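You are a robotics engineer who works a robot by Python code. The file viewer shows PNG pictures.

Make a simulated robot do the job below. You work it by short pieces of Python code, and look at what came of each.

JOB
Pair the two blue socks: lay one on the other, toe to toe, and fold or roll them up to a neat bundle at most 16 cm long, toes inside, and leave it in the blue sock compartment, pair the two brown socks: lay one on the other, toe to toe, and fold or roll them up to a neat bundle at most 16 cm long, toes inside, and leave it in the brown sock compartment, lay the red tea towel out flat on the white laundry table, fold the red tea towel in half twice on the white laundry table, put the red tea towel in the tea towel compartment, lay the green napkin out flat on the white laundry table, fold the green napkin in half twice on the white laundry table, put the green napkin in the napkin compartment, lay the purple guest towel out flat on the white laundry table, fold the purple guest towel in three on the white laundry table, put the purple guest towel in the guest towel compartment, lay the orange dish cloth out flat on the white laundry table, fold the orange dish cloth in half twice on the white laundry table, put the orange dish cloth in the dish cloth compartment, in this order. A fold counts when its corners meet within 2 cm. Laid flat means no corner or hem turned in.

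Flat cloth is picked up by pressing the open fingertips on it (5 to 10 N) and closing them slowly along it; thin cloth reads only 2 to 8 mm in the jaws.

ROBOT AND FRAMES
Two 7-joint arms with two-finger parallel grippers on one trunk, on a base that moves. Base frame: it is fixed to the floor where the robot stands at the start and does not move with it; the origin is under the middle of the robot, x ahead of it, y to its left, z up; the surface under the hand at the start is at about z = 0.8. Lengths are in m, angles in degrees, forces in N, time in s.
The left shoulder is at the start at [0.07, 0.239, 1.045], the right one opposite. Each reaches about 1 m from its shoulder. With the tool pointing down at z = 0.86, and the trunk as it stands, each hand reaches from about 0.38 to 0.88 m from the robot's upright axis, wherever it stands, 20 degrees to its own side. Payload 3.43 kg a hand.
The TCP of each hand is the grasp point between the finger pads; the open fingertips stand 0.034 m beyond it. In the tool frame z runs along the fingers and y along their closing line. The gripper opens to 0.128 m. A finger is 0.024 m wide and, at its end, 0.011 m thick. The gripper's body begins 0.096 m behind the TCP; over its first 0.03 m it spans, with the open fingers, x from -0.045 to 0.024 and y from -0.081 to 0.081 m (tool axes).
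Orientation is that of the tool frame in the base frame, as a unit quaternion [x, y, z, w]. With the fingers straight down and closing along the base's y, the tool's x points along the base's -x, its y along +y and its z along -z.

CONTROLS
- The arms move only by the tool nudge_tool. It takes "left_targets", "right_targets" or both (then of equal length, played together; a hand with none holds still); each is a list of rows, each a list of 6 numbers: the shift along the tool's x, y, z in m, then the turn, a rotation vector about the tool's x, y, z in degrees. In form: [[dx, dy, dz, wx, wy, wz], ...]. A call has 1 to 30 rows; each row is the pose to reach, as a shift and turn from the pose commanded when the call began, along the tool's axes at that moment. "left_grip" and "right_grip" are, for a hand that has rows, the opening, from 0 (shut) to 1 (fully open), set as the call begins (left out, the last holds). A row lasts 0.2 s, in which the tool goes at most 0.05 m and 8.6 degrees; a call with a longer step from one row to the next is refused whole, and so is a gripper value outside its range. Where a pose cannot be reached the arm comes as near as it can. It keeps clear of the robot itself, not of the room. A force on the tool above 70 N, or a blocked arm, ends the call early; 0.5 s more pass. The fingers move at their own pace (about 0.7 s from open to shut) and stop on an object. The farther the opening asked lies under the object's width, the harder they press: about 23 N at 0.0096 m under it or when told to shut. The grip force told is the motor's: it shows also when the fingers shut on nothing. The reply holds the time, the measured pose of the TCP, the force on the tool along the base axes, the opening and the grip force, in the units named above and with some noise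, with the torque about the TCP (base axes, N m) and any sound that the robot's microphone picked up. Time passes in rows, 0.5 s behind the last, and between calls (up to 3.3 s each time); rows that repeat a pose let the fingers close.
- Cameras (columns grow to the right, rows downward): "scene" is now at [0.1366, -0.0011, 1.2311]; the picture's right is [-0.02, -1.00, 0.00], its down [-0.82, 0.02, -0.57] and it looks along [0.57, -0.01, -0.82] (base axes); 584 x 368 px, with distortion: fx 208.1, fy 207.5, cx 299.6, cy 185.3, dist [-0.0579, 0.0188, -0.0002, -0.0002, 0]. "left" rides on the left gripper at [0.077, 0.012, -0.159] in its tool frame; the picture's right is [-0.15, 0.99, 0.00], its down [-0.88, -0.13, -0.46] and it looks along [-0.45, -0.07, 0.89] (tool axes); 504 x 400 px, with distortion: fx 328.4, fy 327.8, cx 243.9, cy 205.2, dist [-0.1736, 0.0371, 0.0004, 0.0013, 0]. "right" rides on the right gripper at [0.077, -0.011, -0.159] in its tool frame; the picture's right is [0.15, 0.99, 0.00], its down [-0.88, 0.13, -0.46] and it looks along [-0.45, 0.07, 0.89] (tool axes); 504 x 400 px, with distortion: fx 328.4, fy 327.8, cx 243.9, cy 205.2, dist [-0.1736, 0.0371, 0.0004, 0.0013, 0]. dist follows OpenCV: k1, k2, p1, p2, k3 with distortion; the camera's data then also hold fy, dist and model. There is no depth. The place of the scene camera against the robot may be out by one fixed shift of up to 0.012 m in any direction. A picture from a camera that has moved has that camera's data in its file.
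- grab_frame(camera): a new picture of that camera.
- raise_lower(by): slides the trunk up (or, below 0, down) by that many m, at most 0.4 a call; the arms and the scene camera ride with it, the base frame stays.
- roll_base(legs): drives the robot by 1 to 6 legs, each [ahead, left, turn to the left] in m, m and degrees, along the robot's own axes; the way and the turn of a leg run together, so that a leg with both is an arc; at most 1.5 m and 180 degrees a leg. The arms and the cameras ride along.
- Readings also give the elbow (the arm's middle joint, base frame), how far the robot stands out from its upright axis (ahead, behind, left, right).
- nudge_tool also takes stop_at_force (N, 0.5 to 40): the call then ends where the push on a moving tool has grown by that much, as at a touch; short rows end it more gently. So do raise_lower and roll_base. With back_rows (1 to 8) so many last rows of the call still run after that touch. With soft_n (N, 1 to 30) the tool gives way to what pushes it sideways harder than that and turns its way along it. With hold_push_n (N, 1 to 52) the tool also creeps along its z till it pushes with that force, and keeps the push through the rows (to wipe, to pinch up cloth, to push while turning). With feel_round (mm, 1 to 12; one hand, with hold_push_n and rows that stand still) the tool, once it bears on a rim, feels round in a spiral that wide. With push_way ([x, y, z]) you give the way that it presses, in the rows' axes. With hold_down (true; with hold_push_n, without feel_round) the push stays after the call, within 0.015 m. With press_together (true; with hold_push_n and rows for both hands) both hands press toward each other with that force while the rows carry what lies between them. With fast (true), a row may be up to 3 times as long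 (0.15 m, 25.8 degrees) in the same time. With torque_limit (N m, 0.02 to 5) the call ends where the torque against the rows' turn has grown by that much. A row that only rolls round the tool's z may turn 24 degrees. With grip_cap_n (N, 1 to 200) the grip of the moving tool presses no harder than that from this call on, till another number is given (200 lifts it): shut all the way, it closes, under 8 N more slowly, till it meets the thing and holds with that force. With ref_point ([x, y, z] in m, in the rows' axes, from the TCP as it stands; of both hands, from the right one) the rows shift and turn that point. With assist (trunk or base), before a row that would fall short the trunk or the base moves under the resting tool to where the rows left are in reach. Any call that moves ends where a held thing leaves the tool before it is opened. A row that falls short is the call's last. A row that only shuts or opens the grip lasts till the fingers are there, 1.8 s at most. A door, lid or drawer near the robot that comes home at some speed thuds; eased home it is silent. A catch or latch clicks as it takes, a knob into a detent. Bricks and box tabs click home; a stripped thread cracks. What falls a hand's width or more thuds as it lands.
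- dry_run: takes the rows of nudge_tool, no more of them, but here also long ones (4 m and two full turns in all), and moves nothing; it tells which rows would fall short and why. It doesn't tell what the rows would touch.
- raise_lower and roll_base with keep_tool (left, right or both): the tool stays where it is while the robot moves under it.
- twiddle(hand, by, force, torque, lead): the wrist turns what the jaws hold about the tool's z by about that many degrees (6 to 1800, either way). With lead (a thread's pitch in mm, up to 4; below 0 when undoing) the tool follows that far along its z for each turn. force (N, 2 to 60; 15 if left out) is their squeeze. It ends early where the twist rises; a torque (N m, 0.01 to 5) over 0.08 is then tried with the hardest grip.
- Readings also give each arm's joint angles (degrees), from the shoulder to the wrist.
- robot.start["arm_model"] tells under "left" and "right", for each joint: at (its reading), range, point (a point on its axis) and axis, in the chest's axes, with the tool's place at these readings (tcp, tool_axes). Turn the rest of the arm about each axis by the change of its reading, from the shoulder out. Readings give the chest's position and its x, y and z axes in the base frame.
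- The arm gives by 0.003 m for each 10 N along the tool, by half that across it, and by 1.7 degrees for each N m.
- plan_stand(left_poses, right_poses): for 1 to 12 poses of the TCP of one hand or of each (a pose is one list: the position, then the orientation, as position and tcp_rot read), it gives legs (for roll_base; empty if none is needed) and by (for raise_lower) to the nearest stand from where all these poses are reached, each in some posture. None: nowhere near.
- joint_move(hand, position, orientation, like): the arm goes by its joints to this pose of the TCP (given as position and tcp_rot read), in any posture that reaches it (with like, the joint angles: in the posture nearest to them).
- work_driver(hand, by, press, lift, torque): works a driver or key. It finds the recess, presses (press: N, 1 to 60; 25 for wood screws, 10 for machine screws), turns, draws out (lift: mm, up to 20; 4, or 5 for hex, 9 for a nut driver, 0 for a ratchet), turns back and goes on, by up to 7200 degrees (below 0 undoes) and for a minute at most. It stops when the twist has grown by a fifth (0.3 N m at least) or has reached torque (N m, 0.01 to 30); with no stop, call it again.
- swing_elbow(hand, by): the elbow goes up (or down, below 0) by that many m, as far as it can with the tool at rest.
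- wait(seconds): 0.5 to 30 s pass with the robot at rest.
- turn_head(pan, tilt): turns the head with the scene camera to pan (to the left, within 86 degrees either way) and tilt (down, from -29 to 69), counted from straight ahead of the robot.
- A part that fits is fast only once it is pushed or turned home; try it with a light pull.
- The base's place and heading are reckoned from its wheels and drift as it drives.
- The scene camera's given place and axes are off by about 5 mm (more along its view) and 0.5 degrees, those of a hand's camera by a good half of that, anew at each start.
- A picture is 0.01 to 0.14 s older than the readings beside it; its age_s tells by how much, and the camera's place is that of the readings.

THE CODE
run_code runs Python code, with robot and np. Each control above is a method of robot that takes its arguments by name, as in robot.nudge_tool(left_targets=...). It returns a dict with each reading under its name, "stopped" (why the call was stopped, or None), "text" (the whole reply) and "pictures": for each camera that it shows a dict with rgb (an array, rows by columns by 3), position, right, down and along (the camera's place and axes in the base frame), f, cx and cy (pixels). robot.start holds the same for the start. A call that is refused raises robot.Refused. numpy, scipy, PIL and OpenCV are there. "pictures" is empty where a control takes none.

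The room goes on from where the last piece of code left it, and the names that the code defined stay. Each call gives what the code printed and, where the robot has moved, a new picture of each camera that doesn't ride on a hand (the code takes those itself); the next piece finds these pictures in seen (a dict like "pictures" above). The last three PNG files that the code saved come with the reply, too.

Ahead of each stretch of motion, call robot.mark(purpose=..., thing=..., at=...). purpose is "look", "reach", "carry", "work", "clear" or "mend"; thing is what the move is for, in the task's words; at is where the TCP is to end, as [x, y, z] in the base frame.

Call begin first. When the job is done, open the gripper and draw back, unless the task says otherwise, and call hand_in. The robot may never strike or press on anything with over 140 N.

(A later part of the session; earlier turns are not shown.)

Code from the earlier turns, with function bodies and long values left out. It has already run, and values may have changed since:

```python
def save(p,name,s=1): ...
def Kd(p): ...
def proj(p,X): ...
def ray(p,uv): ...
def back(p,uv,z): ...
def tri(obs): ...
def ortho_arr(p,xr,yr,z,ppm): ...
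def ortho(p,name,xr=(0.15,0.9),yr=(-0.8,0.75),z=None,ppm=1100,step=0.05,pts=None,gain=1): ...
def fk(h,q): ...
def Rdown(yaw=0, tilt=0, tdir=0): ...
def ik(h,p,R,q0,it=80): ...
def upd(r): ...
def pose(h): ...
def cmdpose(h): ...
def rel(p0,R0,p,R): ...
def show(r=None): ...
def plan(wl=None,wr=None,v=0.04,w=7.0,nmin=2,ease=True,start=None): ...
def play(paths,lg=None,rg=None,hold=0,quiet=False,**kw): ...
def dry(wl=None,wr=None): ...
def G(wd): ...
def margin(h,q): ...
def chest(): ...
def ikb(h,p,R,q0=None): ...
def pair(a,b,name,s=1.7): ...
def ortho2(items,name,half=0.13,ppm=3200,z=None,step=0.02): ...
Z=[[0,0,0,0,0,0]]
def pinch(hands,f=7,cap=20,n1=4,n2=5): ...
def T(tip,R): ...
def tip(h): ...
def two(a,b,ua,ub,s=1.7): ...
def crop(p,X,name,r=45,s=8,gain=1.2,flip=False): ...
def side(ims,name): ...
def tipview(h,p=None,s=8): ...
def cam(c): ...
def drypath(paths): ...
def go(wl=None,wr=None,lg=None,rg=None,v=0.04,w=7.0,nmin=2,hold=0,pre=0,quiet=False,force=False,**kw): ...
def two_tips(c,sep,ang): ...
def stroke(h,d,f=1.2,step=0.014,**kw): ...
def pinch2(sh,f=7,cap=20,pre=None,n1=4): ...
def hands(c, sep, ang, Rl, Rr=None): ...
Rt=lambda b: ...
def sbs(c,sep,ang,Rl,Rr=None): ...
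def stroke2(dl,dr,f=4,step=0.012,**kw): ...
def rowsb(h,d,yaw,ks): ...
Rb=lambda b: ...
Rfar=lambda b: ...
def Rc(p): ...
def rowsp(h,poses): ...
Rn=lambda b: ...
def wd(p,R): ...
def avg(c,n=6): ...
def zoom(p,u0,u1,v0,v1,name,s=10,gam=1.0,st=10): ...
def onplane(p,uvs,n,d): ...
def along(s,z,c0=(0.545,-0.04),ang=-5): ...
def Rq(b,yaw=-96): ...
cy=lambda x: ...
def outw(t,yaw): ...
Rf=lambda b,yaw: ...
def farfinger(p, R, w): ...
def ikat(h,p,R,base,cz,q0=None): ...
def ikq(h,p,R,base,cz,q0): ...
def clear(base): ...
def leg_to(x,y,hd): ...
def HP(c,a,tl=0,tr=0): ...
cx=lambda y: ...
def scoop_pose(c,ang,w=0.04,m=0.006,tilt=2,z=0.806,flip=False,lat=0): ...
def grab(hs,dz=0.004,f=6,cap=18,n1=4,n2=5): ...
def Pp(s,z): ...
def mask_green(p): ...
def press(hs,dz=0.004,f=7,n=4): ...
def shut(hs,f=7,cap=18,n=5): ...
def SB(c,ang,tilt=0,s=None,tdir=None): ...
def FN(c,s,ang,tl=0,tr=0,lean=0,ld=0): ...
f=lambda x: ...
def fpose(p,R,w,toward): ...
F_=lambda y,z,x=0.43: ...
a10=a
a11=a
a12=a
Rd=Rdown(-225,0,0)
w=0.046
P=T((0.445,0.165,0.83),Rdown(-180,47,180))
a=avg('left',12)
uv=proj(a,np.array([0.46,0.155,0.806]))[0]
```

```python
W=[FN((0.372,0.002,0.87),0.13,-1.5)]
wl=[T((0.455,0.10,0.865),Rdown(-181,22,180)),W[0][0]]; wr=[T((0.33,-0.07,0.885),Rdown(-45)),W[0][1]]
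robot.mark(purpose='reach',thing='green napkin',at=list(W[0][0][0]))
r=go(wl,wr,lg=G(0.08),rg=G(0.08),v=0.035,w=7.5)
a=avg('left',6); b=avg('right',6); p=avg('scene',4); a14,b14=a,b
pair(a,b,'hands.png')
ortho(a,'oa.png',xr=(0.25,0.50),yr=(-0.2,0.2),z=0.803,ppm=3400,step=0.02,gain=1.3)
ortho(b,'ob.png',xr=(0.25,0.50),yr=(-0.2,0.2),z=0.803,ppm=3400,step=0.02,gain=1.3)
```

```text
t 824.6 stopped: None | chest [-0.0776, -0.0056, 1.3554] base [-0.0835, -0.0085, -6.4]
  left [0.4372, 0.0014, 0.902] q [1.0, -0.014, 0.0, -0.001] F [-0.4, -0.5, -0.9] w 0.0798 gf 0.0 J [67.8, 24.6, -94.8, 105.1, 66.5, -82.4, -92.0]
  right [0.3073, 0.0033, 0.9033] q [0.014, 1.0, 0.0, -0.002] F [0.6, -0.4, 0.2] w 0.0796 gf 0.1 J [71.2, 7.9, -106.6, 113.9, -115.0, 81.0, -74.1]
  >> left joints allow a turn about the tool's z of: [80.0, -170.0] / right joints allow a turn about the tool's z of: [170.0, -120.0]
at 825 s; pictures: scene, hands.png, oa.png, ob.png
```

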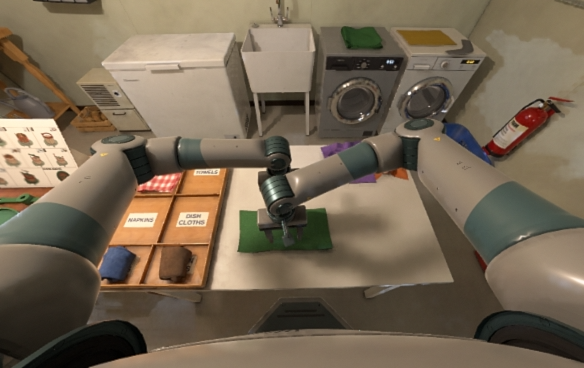

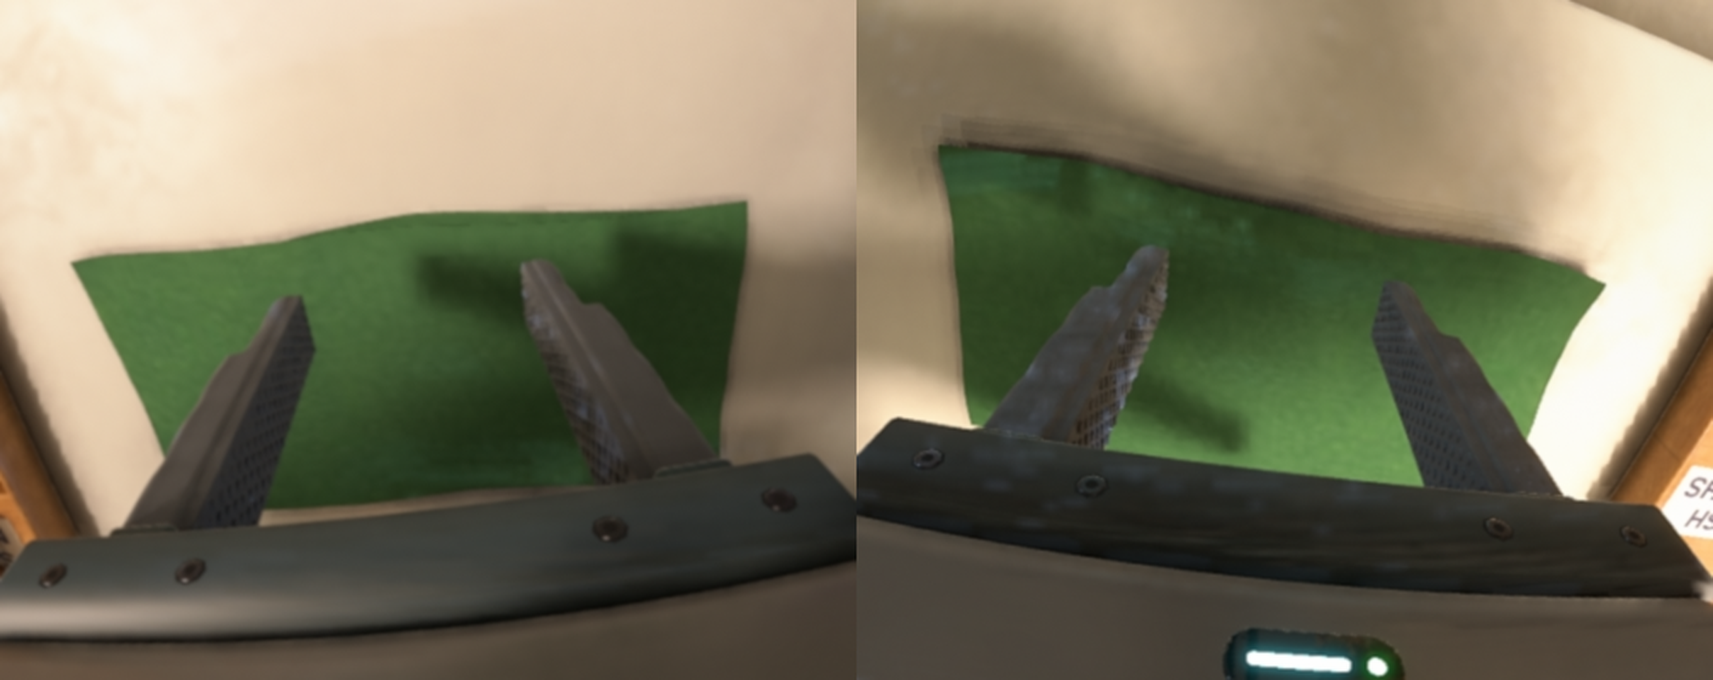

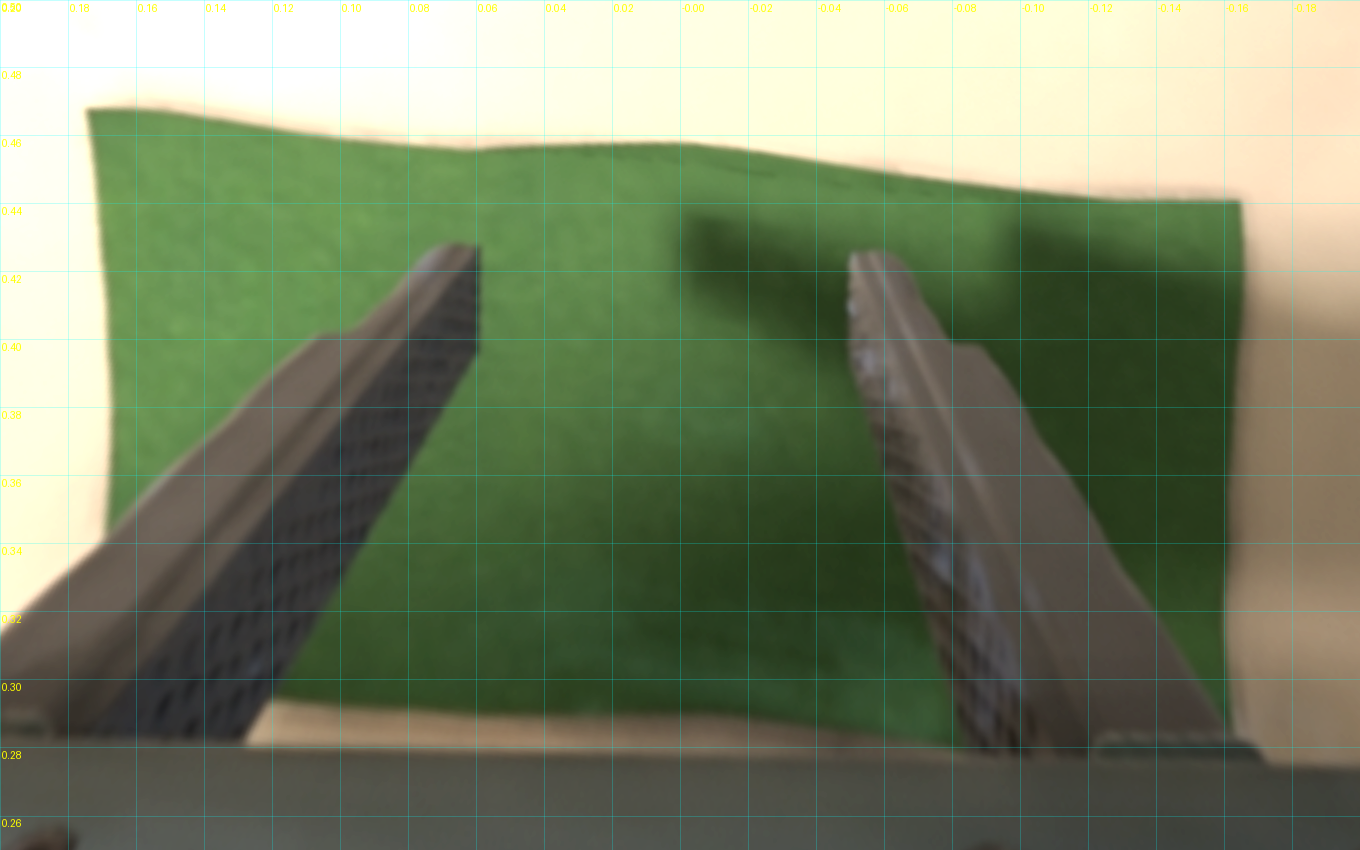

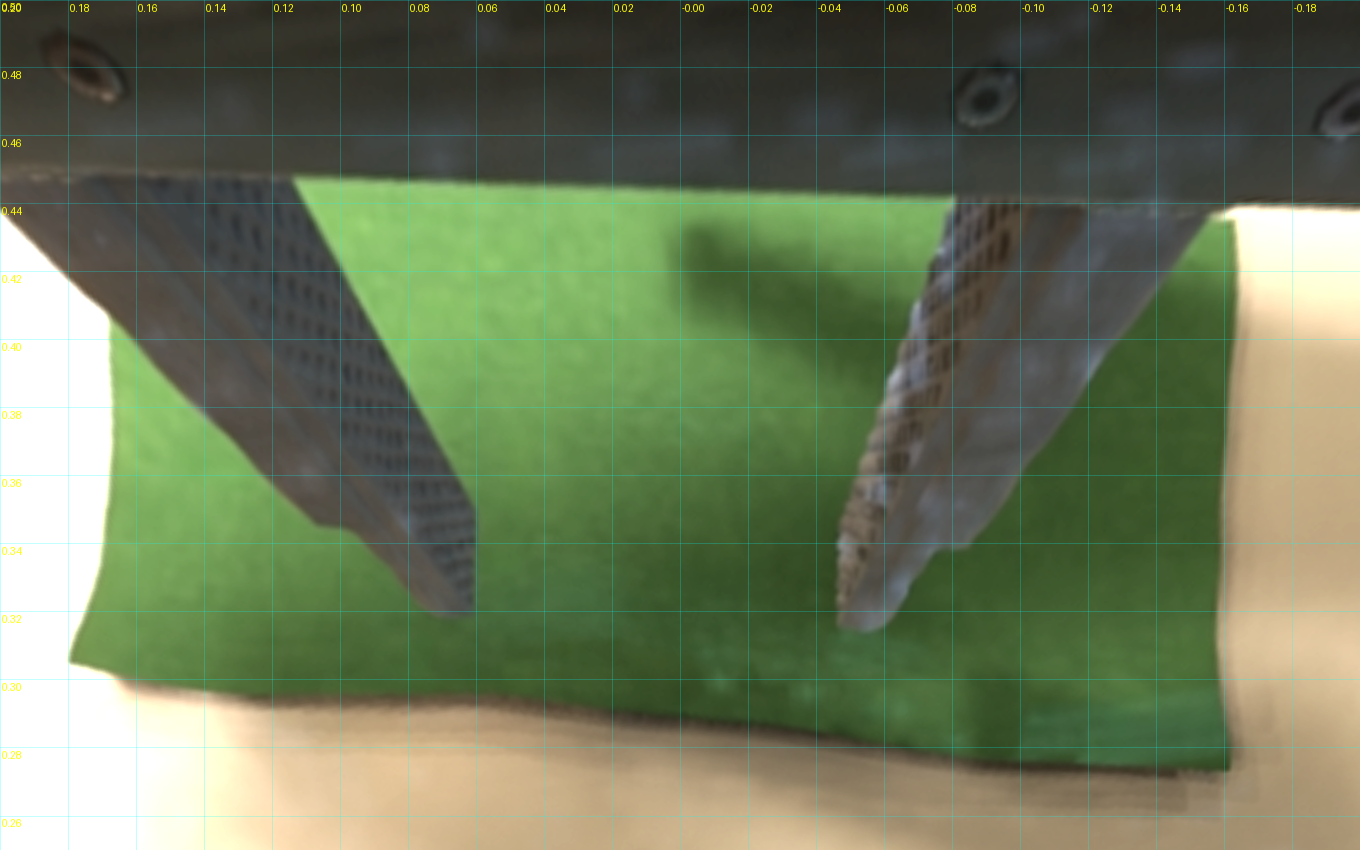

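```python
W=FN((0.371,0.0005,0.806),0.11,-1.5)
robot.mark(purpose='reach',thing='green napkin',at=list(W[0][0]))
r=go([W[0]],[W[1]],v=0.025,quiet=True)
r=press(['left','right'],dz=0.004,f=9.5)
```

```text
left [ 0.4265 -0.0015  0.8354] F [ 0.   2.6 11.8] mean [-0.36  2.4  10.74] tq [-0.07 -0.06 -0.02] centre of pressure 0.0051 -0.0134 zaxis [ 0.004  -0.0001 -1.    ]
right [0.3157 0.0024 0.835 ] F [ 0.4 -3.3 12.2] mean [ 0.29 -2.9  12.17] tq [ 0.02 -0.02 -0.01] centre of pressure 0.0005 0.0108 zaxis [ 0.002 -0.    -1.   ]
at 827 s; pictures: scene
```

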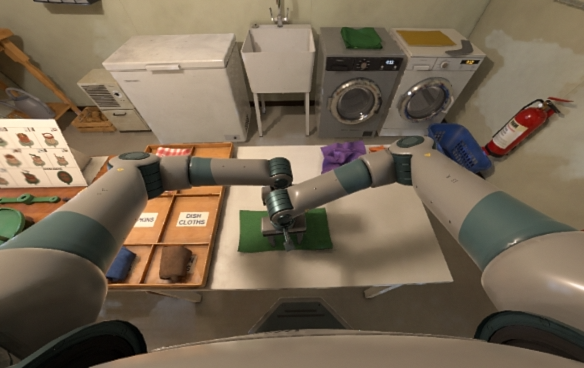

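```python
robot.mark(purpose='work',thing='green napkin',at=list(W[0][0]))
r=shut(['left','right'],f=9.5,cap=20,n=6)
a=avg('left',6); b=avg('right',6); a15,b15=a,b
pair(a,b,'hands.png')
ortho(a,'oa.png',xr=(0.25,0.50),yr=(-0.2,0.2),z=0.803,ppm=3400,step=0.02,gain=1.3)
ortho(b,'ob.png',xr=(0.25,0.50),yr=(-0.2,0.2),z=0.803,ppm=3400,step=0.02,gain=1.3)
```

```text
t 830.5 stopped: None | chest [-0.0797, -0.0044, 1.3558] base [-0.0835, -0.0085, -6.4]
  left [0.4259, -0.0023, 0.8367] q [1.0, -0.012, 0.003, -0.001] F [0.6, 0.1, 10.3] w 0.0033 gf 18.6 J [62.3, 23.1, -97.5, 100.2, 60.5, -77.6, -92.7]
  right [0.3154, 0.0028, 0.8351] q [0.015, 1.0, 0.0, 0.002] F [0.3, -0.7, 7.5] w 0.0037 gf 23.0 J [66.1, 7.5, -110.3, 106.0, -120.5, 75.9, -78.0]
  >> left joints allow a turn about the tool's z of: [90.0, -160.0] / right joints allow a turn about the tool's z of: [160.0, -110.0]
at 831 s; pictures: scene, hands.png, oa.png, ob.png
```

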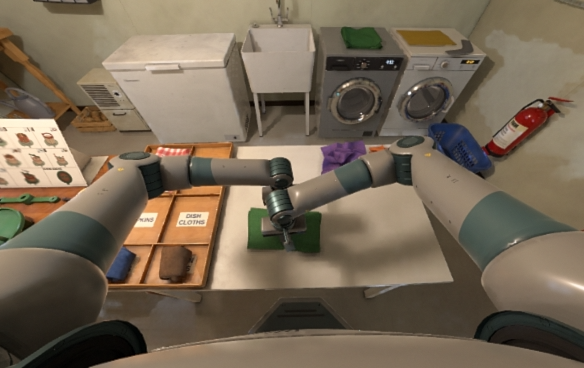

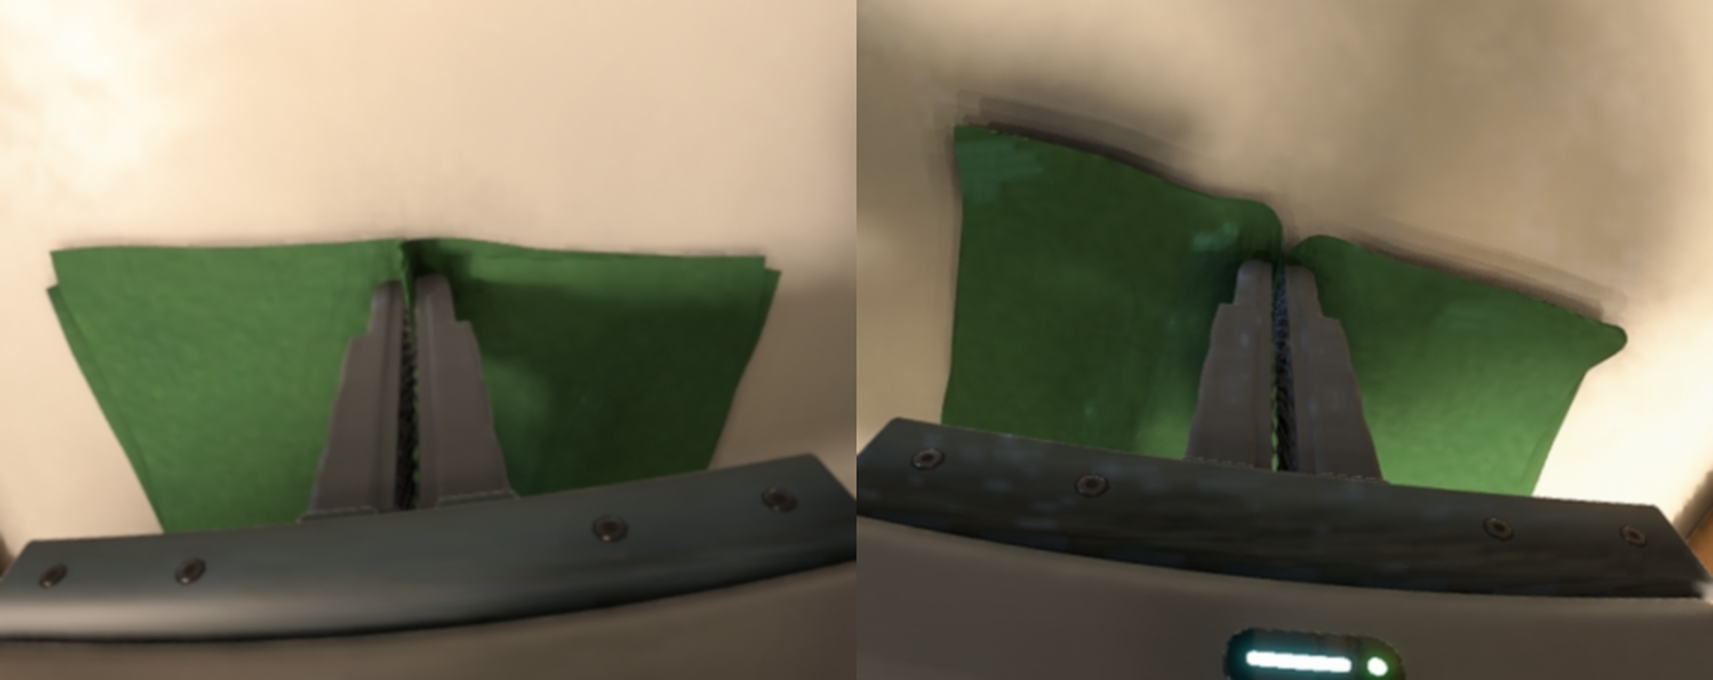

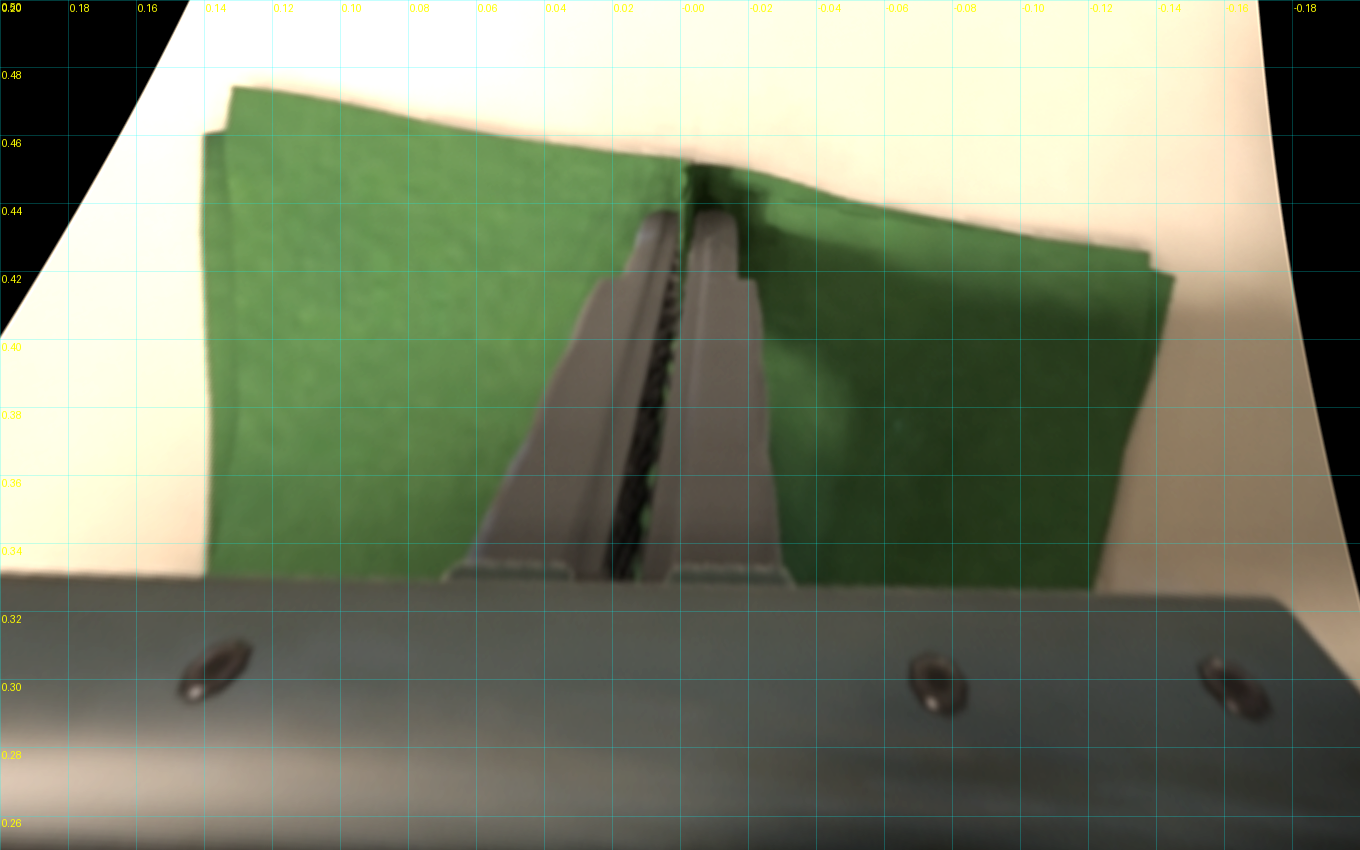

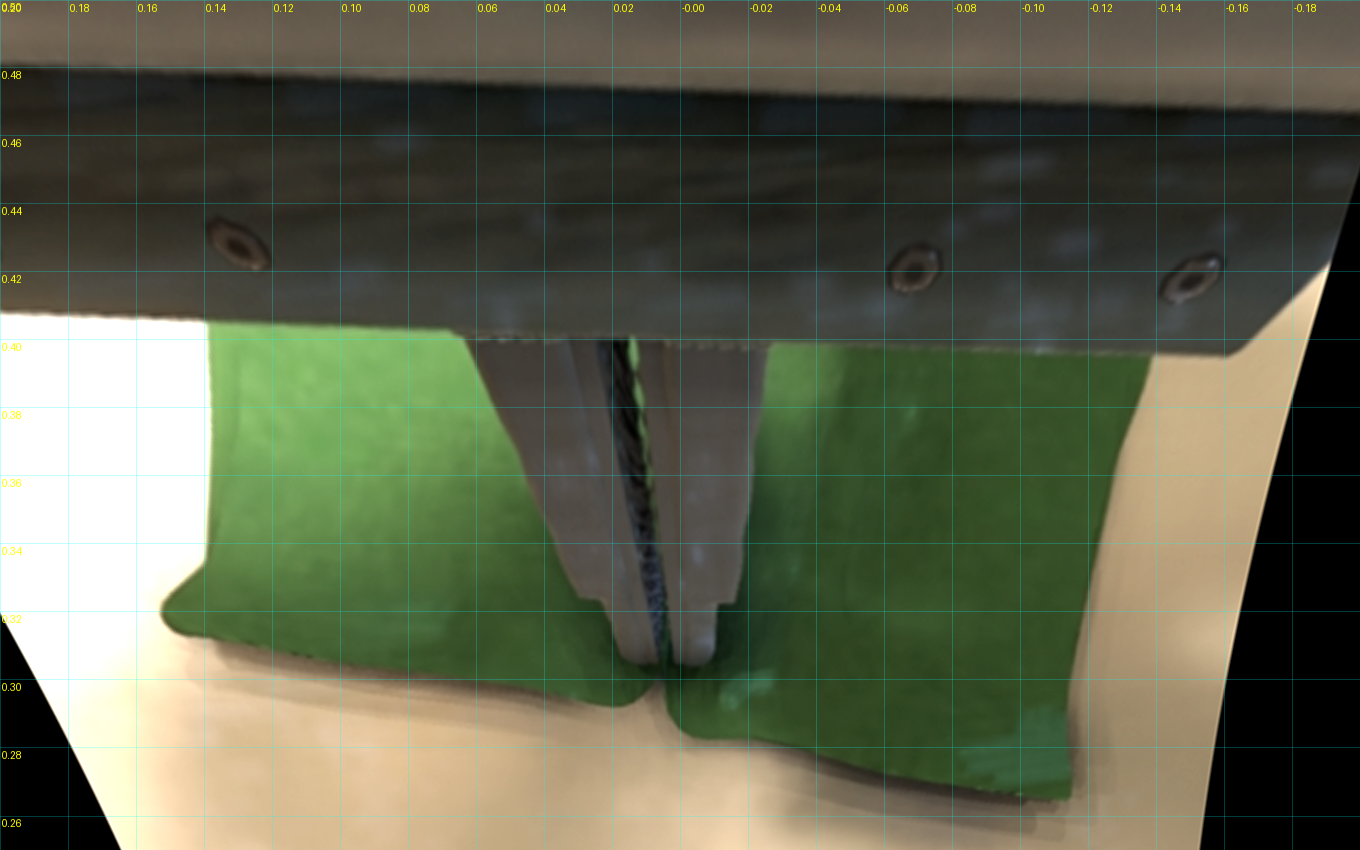

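```python
robot.mark(purpose='mend',thing='green napkin',at=list(W[0][0]))
for w_ in (0.04,0.078):
    r=robot.nudge_tool(left_targets=[Z]*2,right_targets=[Z]*2,left_grip=G(w_),right_grip=G(w_),hold_push_n=7); upd(r)
show(r)
a=avg('left',6); b=avg('right',6); a16,b16=a,b
ortho(a,'oa.png',xr=(0.30,0.50),yr=(-0.2,0.2),z=0.803,ppm=3400,step=0.02,gain=1.3)
ortho(b,'ob.png',xr=(0.25,0.42),yr=(-0.2,0.2),z=0.803,ppm=3400,step=0.02,gain=1.3)
```

```text
Traceback (most recent call last):
  File "code290", line 4, in <module>
    r=robot.nudge_tool(left_targets=[Z]*2,right_targets=[Z]*2,left_grip=G(w_),right_grip=G(w_),hold_push_n=7); upd(r)
Refused: a row must be a list of 6 entries
at 831 s; pictures: none, as the robot has not moved
```

```python
Z0=[0,0,0,0,0,0]
for w_ in (0.04,0.078):
    r=robot.nudge_tool(left_targets=[Z0]*2,right_targets=[Z0]*2,left_grip=G(w_),right_grip=G(w_),hold_push_n=7); upd(r)
show(r)
a=avg('left',6); b=avg('right',6); a16,b16=a,b
ortho(a,'oa.png',xr=(0.30,0.50),yr=(-0.2,0.2),z=0.803,ppm=3400,step=0.02,gain=1.3)
ortho(b,'ob.png',xr=(0.25,0.42),yr=(-0.2,0.2),z=0.803,ppm=3400,step=0.02,gain=1.3)
```

```text
t 832.8 stopped: None | chest [-0.0794, -0.0041, 1.3558] base [-0.0835, -0.0085, -6.4]
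  left [0.4257, -0.0012, 0.8349] q [1.0, -0.012, 0.0, 0.001] F [0.0, -0.1, 5.7] w 0.0768 gf 0.0 J [62.3, 23.2, -97.4, 100.1, 60.8, -77.5, -93.0]
  right [0.316, 0.0043, 0.8354] q [0.015, 1.0, 0.001, 0.003] F [0.6, 1.4, 7.2] w 0.0777 gf 0.0 J [66.1, 7.4, -110.4, 106.0, -120.6, 76.0, -78.0]
  >> left joints allow a turn about the tool's z of: [90.0, -160.0] / right joints allow a turn about the tool's z of: [160.0, -110.0]
at 833 s; pictures: scene, oa.png, ob.png
```

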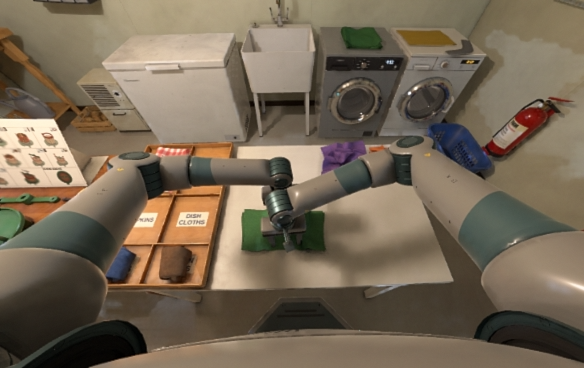

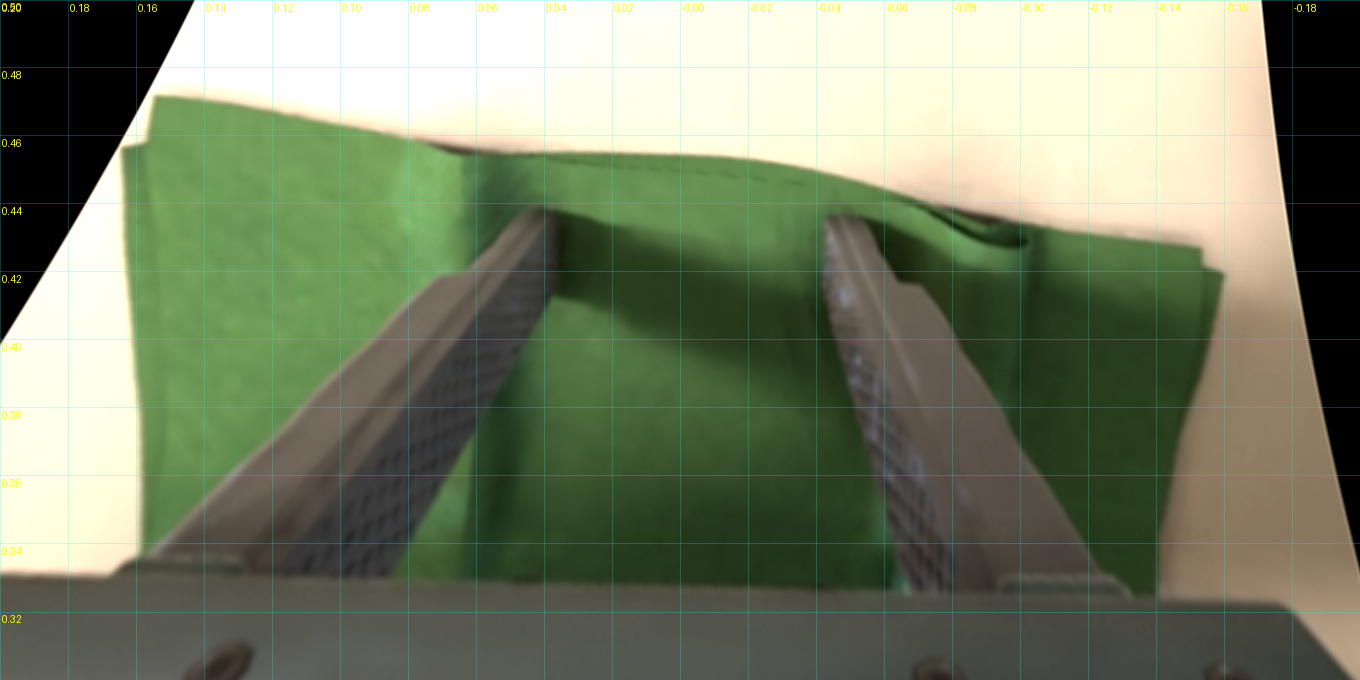

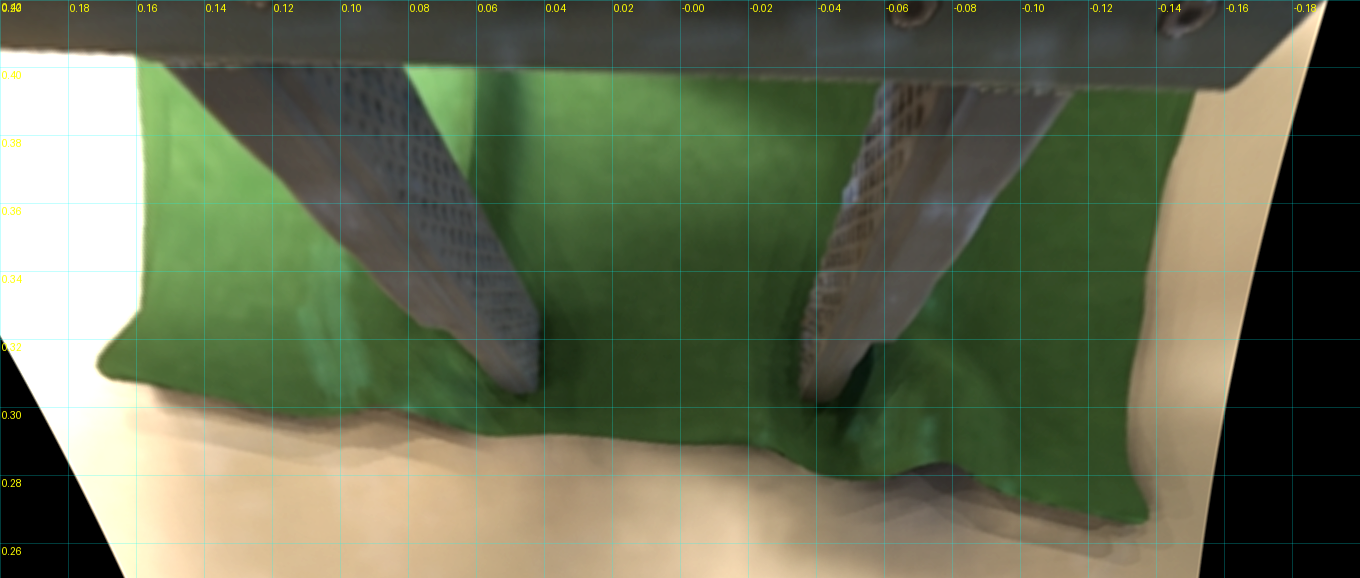

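```python
pl,Rl=cmdpose('left')
r=go([(pl+[0,0,0.007],Rl),(pl+[0,-0.005,0.007],Rl),(pl+[0,-0.005,0.003],Rl)],None,v=0.01,quiet=True)
r=press(['left'],dz=0.003,f=9.5,n=3)
robot.mark(purpose='work',thing='green napkin',at=list(W[0][0]))
r=shut(['left','right'],f=9.5,cap=20,n=6)
a=avg('left',6); b=avg('right',6); a17,b17=a,b
ortho(a,'oa.png',xr=(0.30,0.50),yr=(-0.2,0.2),z=0.803,ppm=3400,step=0.02,gain=1.3)
ortho(b,'ob.png',xr=(0.25,0.42),yr=(-0.2,0.2),z=0.803,ppm=3400,step=0.02,gain=1.3)
```

```text
left [ 0.4255 -0.0062  0.8372] F [-1.7  0.9 10.9] mean [-0.86  0.34 10.8 ] tq [ 0.01 -0.01  0.  ] centre of pressure 0.0062 -0.0019 zaxis [-0.    -0.002 -1.   ]
t 838.5 stopped: None | chest [-0.0804, -0.0044, 1.3544] base [-0.0835, -0.0085, -6.4]
  left [0.4259, -0.0061, 0.8372] q [1.0, -0.011, 0.002, 0.0] F [-0.9, 0.9, 10.6] w 0.0028 gf 23.0 J [62.2, 22.5, -97.3, 99.6, 60.7, -77.8, -92.8]
  right [0.3159, 0.0038, 0.8354] q [0.015, 1.0, 0.001, 0.004] F [0.0, -0.1, 9.0] w 0.0111 gf 17.6 J [66.1, 7.5, -110.4, 106.1, -120.7, 76.0, -77.9]
  >> left joints allow a turn about the tool's z of: [90.0, -160.0] / right joints allow a turn about the tool's z of: [160.0, -110.0]
at 839 s; pictures: scene, oa.png, ob.png
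```

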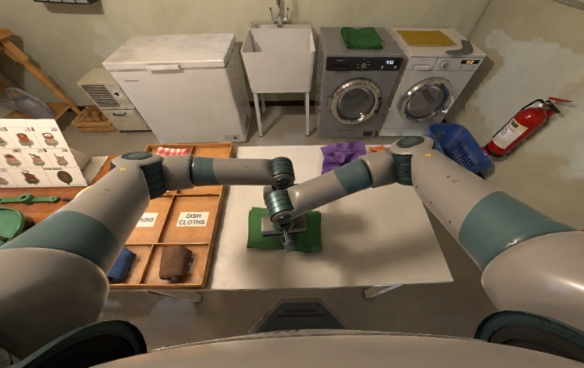

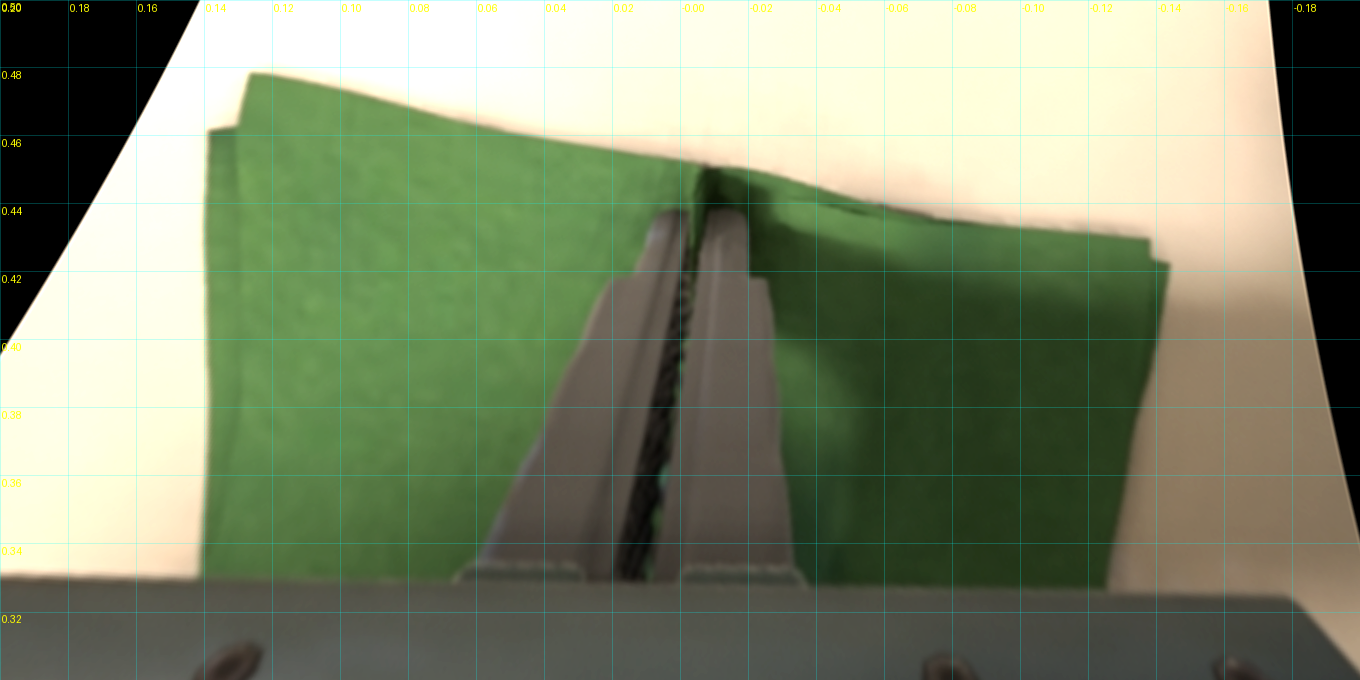

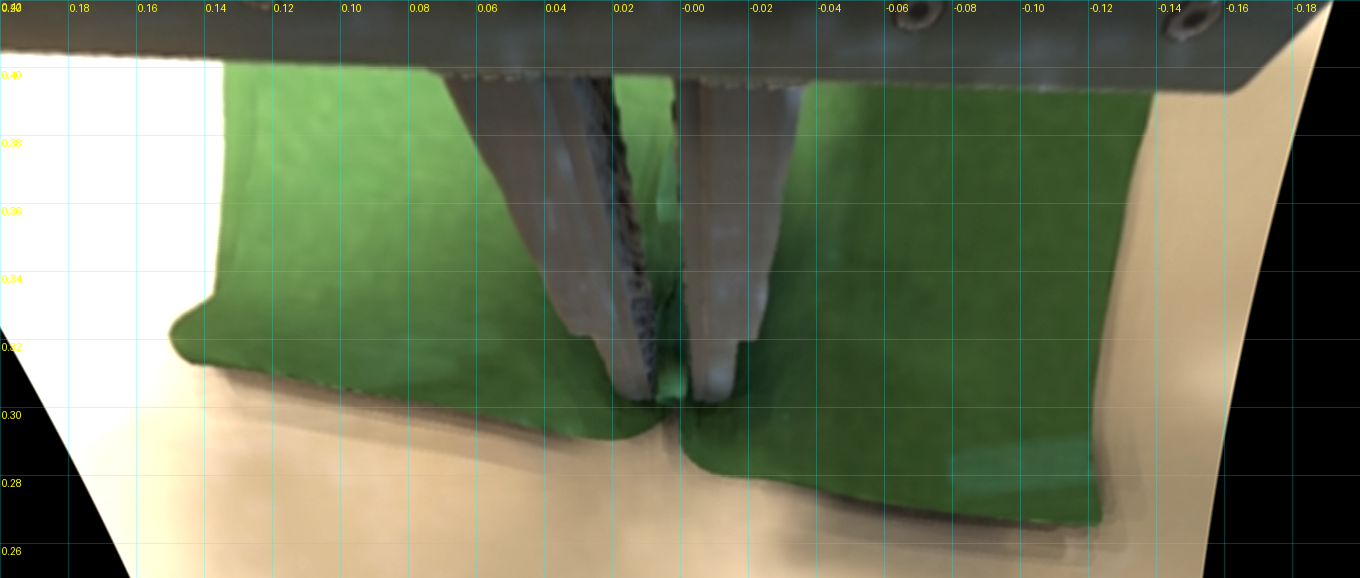

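```python
pl=pose('left')[0]; pr=pose('right')[0]; d=(pl-pr)[:2]; ang0=np.degrees(np.arctan2(d[1],d[0])); s0=np.linalg.norm(d); print(ang0,s0)
def FN2(c,ang,lean=0,s=None,dy=0):
    L,R_=FN(c,s or s0+0.001,ang,lean=lean)
    return L,R_
W=[FN2((0.371,-0.001,0.85),-5),FN2((0.37,-0.01,0.91),-5.5),FN2((0.367,-0.05,0.955),-5.5)]
robot.mark(purpose='work',thing='green napkin',at=list(W[-1][0][0]))
r=go([w[0] for w in W],[w[1] for w in W],v=0.02)
a=cam('left'); b=cam('right'); p=cam('scene')
a=avg('left',3); b=avg('right',3)
pair(a,b,'hands.png'); zoom(a,190,300,60,190,'za.png',s=8,gam=0.6)
```

```text
-5.1427645578842425 0.11044460149776447
t 841.1 stopped: None | chest [-0.0771, -0.0076, 1.3553] base [-0.0835, -0.0085, -6.3]
  left [0.4226, -0.0563, 0.9875] q [0.999, -0.047, -0.001, -0.004] F [-0.1, -0.3, -0.6] w 0.0028 gf 23.1 J [73.9, 18.0, -90.5, 107.6, 73.6, -89.8, -89.3]
  right [0.3137, -0.0458, 0.9888] q [0.047, 0.999, -0.001, -0.005] F [0.9, -0.8, -0.6] w 0.0027 gf 20.1 J [78.4, 15.2, -100.5, 123.6, -106.4, 85.2, -71.1]
  >> left joints allow a turn about the tool's z of: [80.0, -160.0] / right joints allow a turn about the tool's z of: [160.0, -100.0]
at 843 s; pictures: scene, hands.png, za.png
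```

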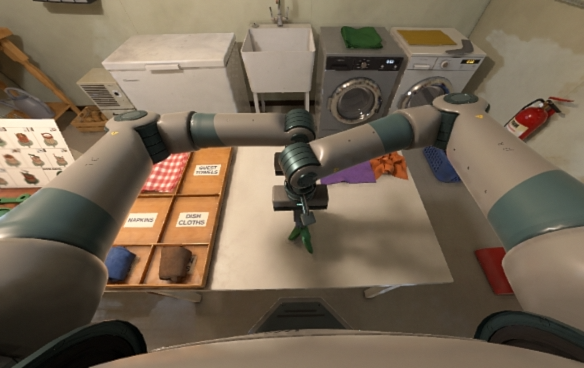

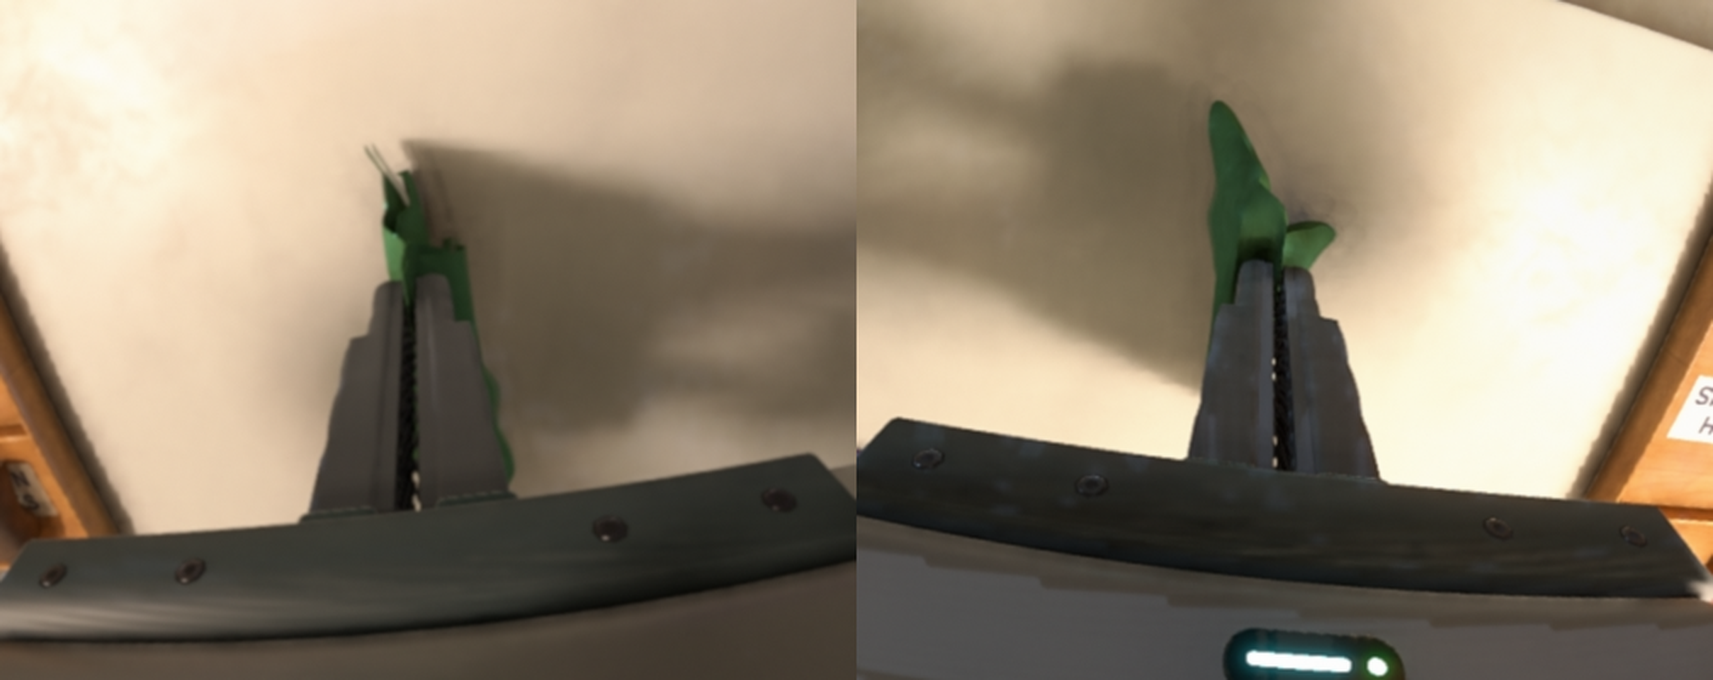

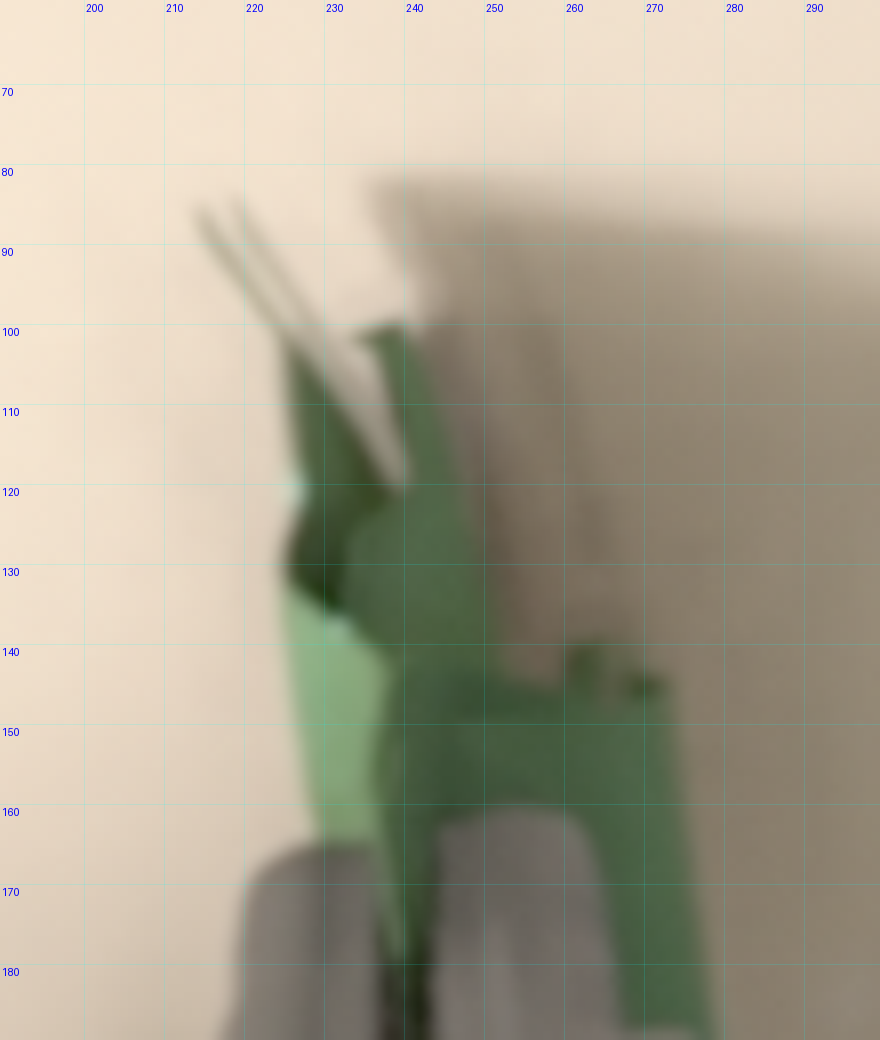

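```python
a=avg('left',4); b=avg('right',4); p=avg('scene',8)
print('far  F_L,N_L,R1,R2',back(a,[(216,85),(237,101),(262,141),(270,145)],0.818).round(3).tolist())
print('near R,L',back(b,[((1218-857)/1.7,101/1.7),((1335-857)/1.7,235/1.7)],0.83).round(3).tolist())
zoom(p,275,330,195,265,'zp.png',s=14,gam=0.55); zoom(b,190,300,50,190,'zb.png',s=7,gam=0.55); zoom(a,200,320,70,300,'za.png',s=5,gam=0.55)
```

```text
far  F_L,N_L,R1,R2 [[0.472, -0.04, 0.818], [0.452, -0.056, 0.818], [0.407, -0.071, 0.818], [0.401, -0.078, 0.818]]
near R,L [[0.251, -0.079, 0.83], [0.323, -0.009, 0.83]]
at 843 s; pictures: zp.png, zb.png, za.png
```

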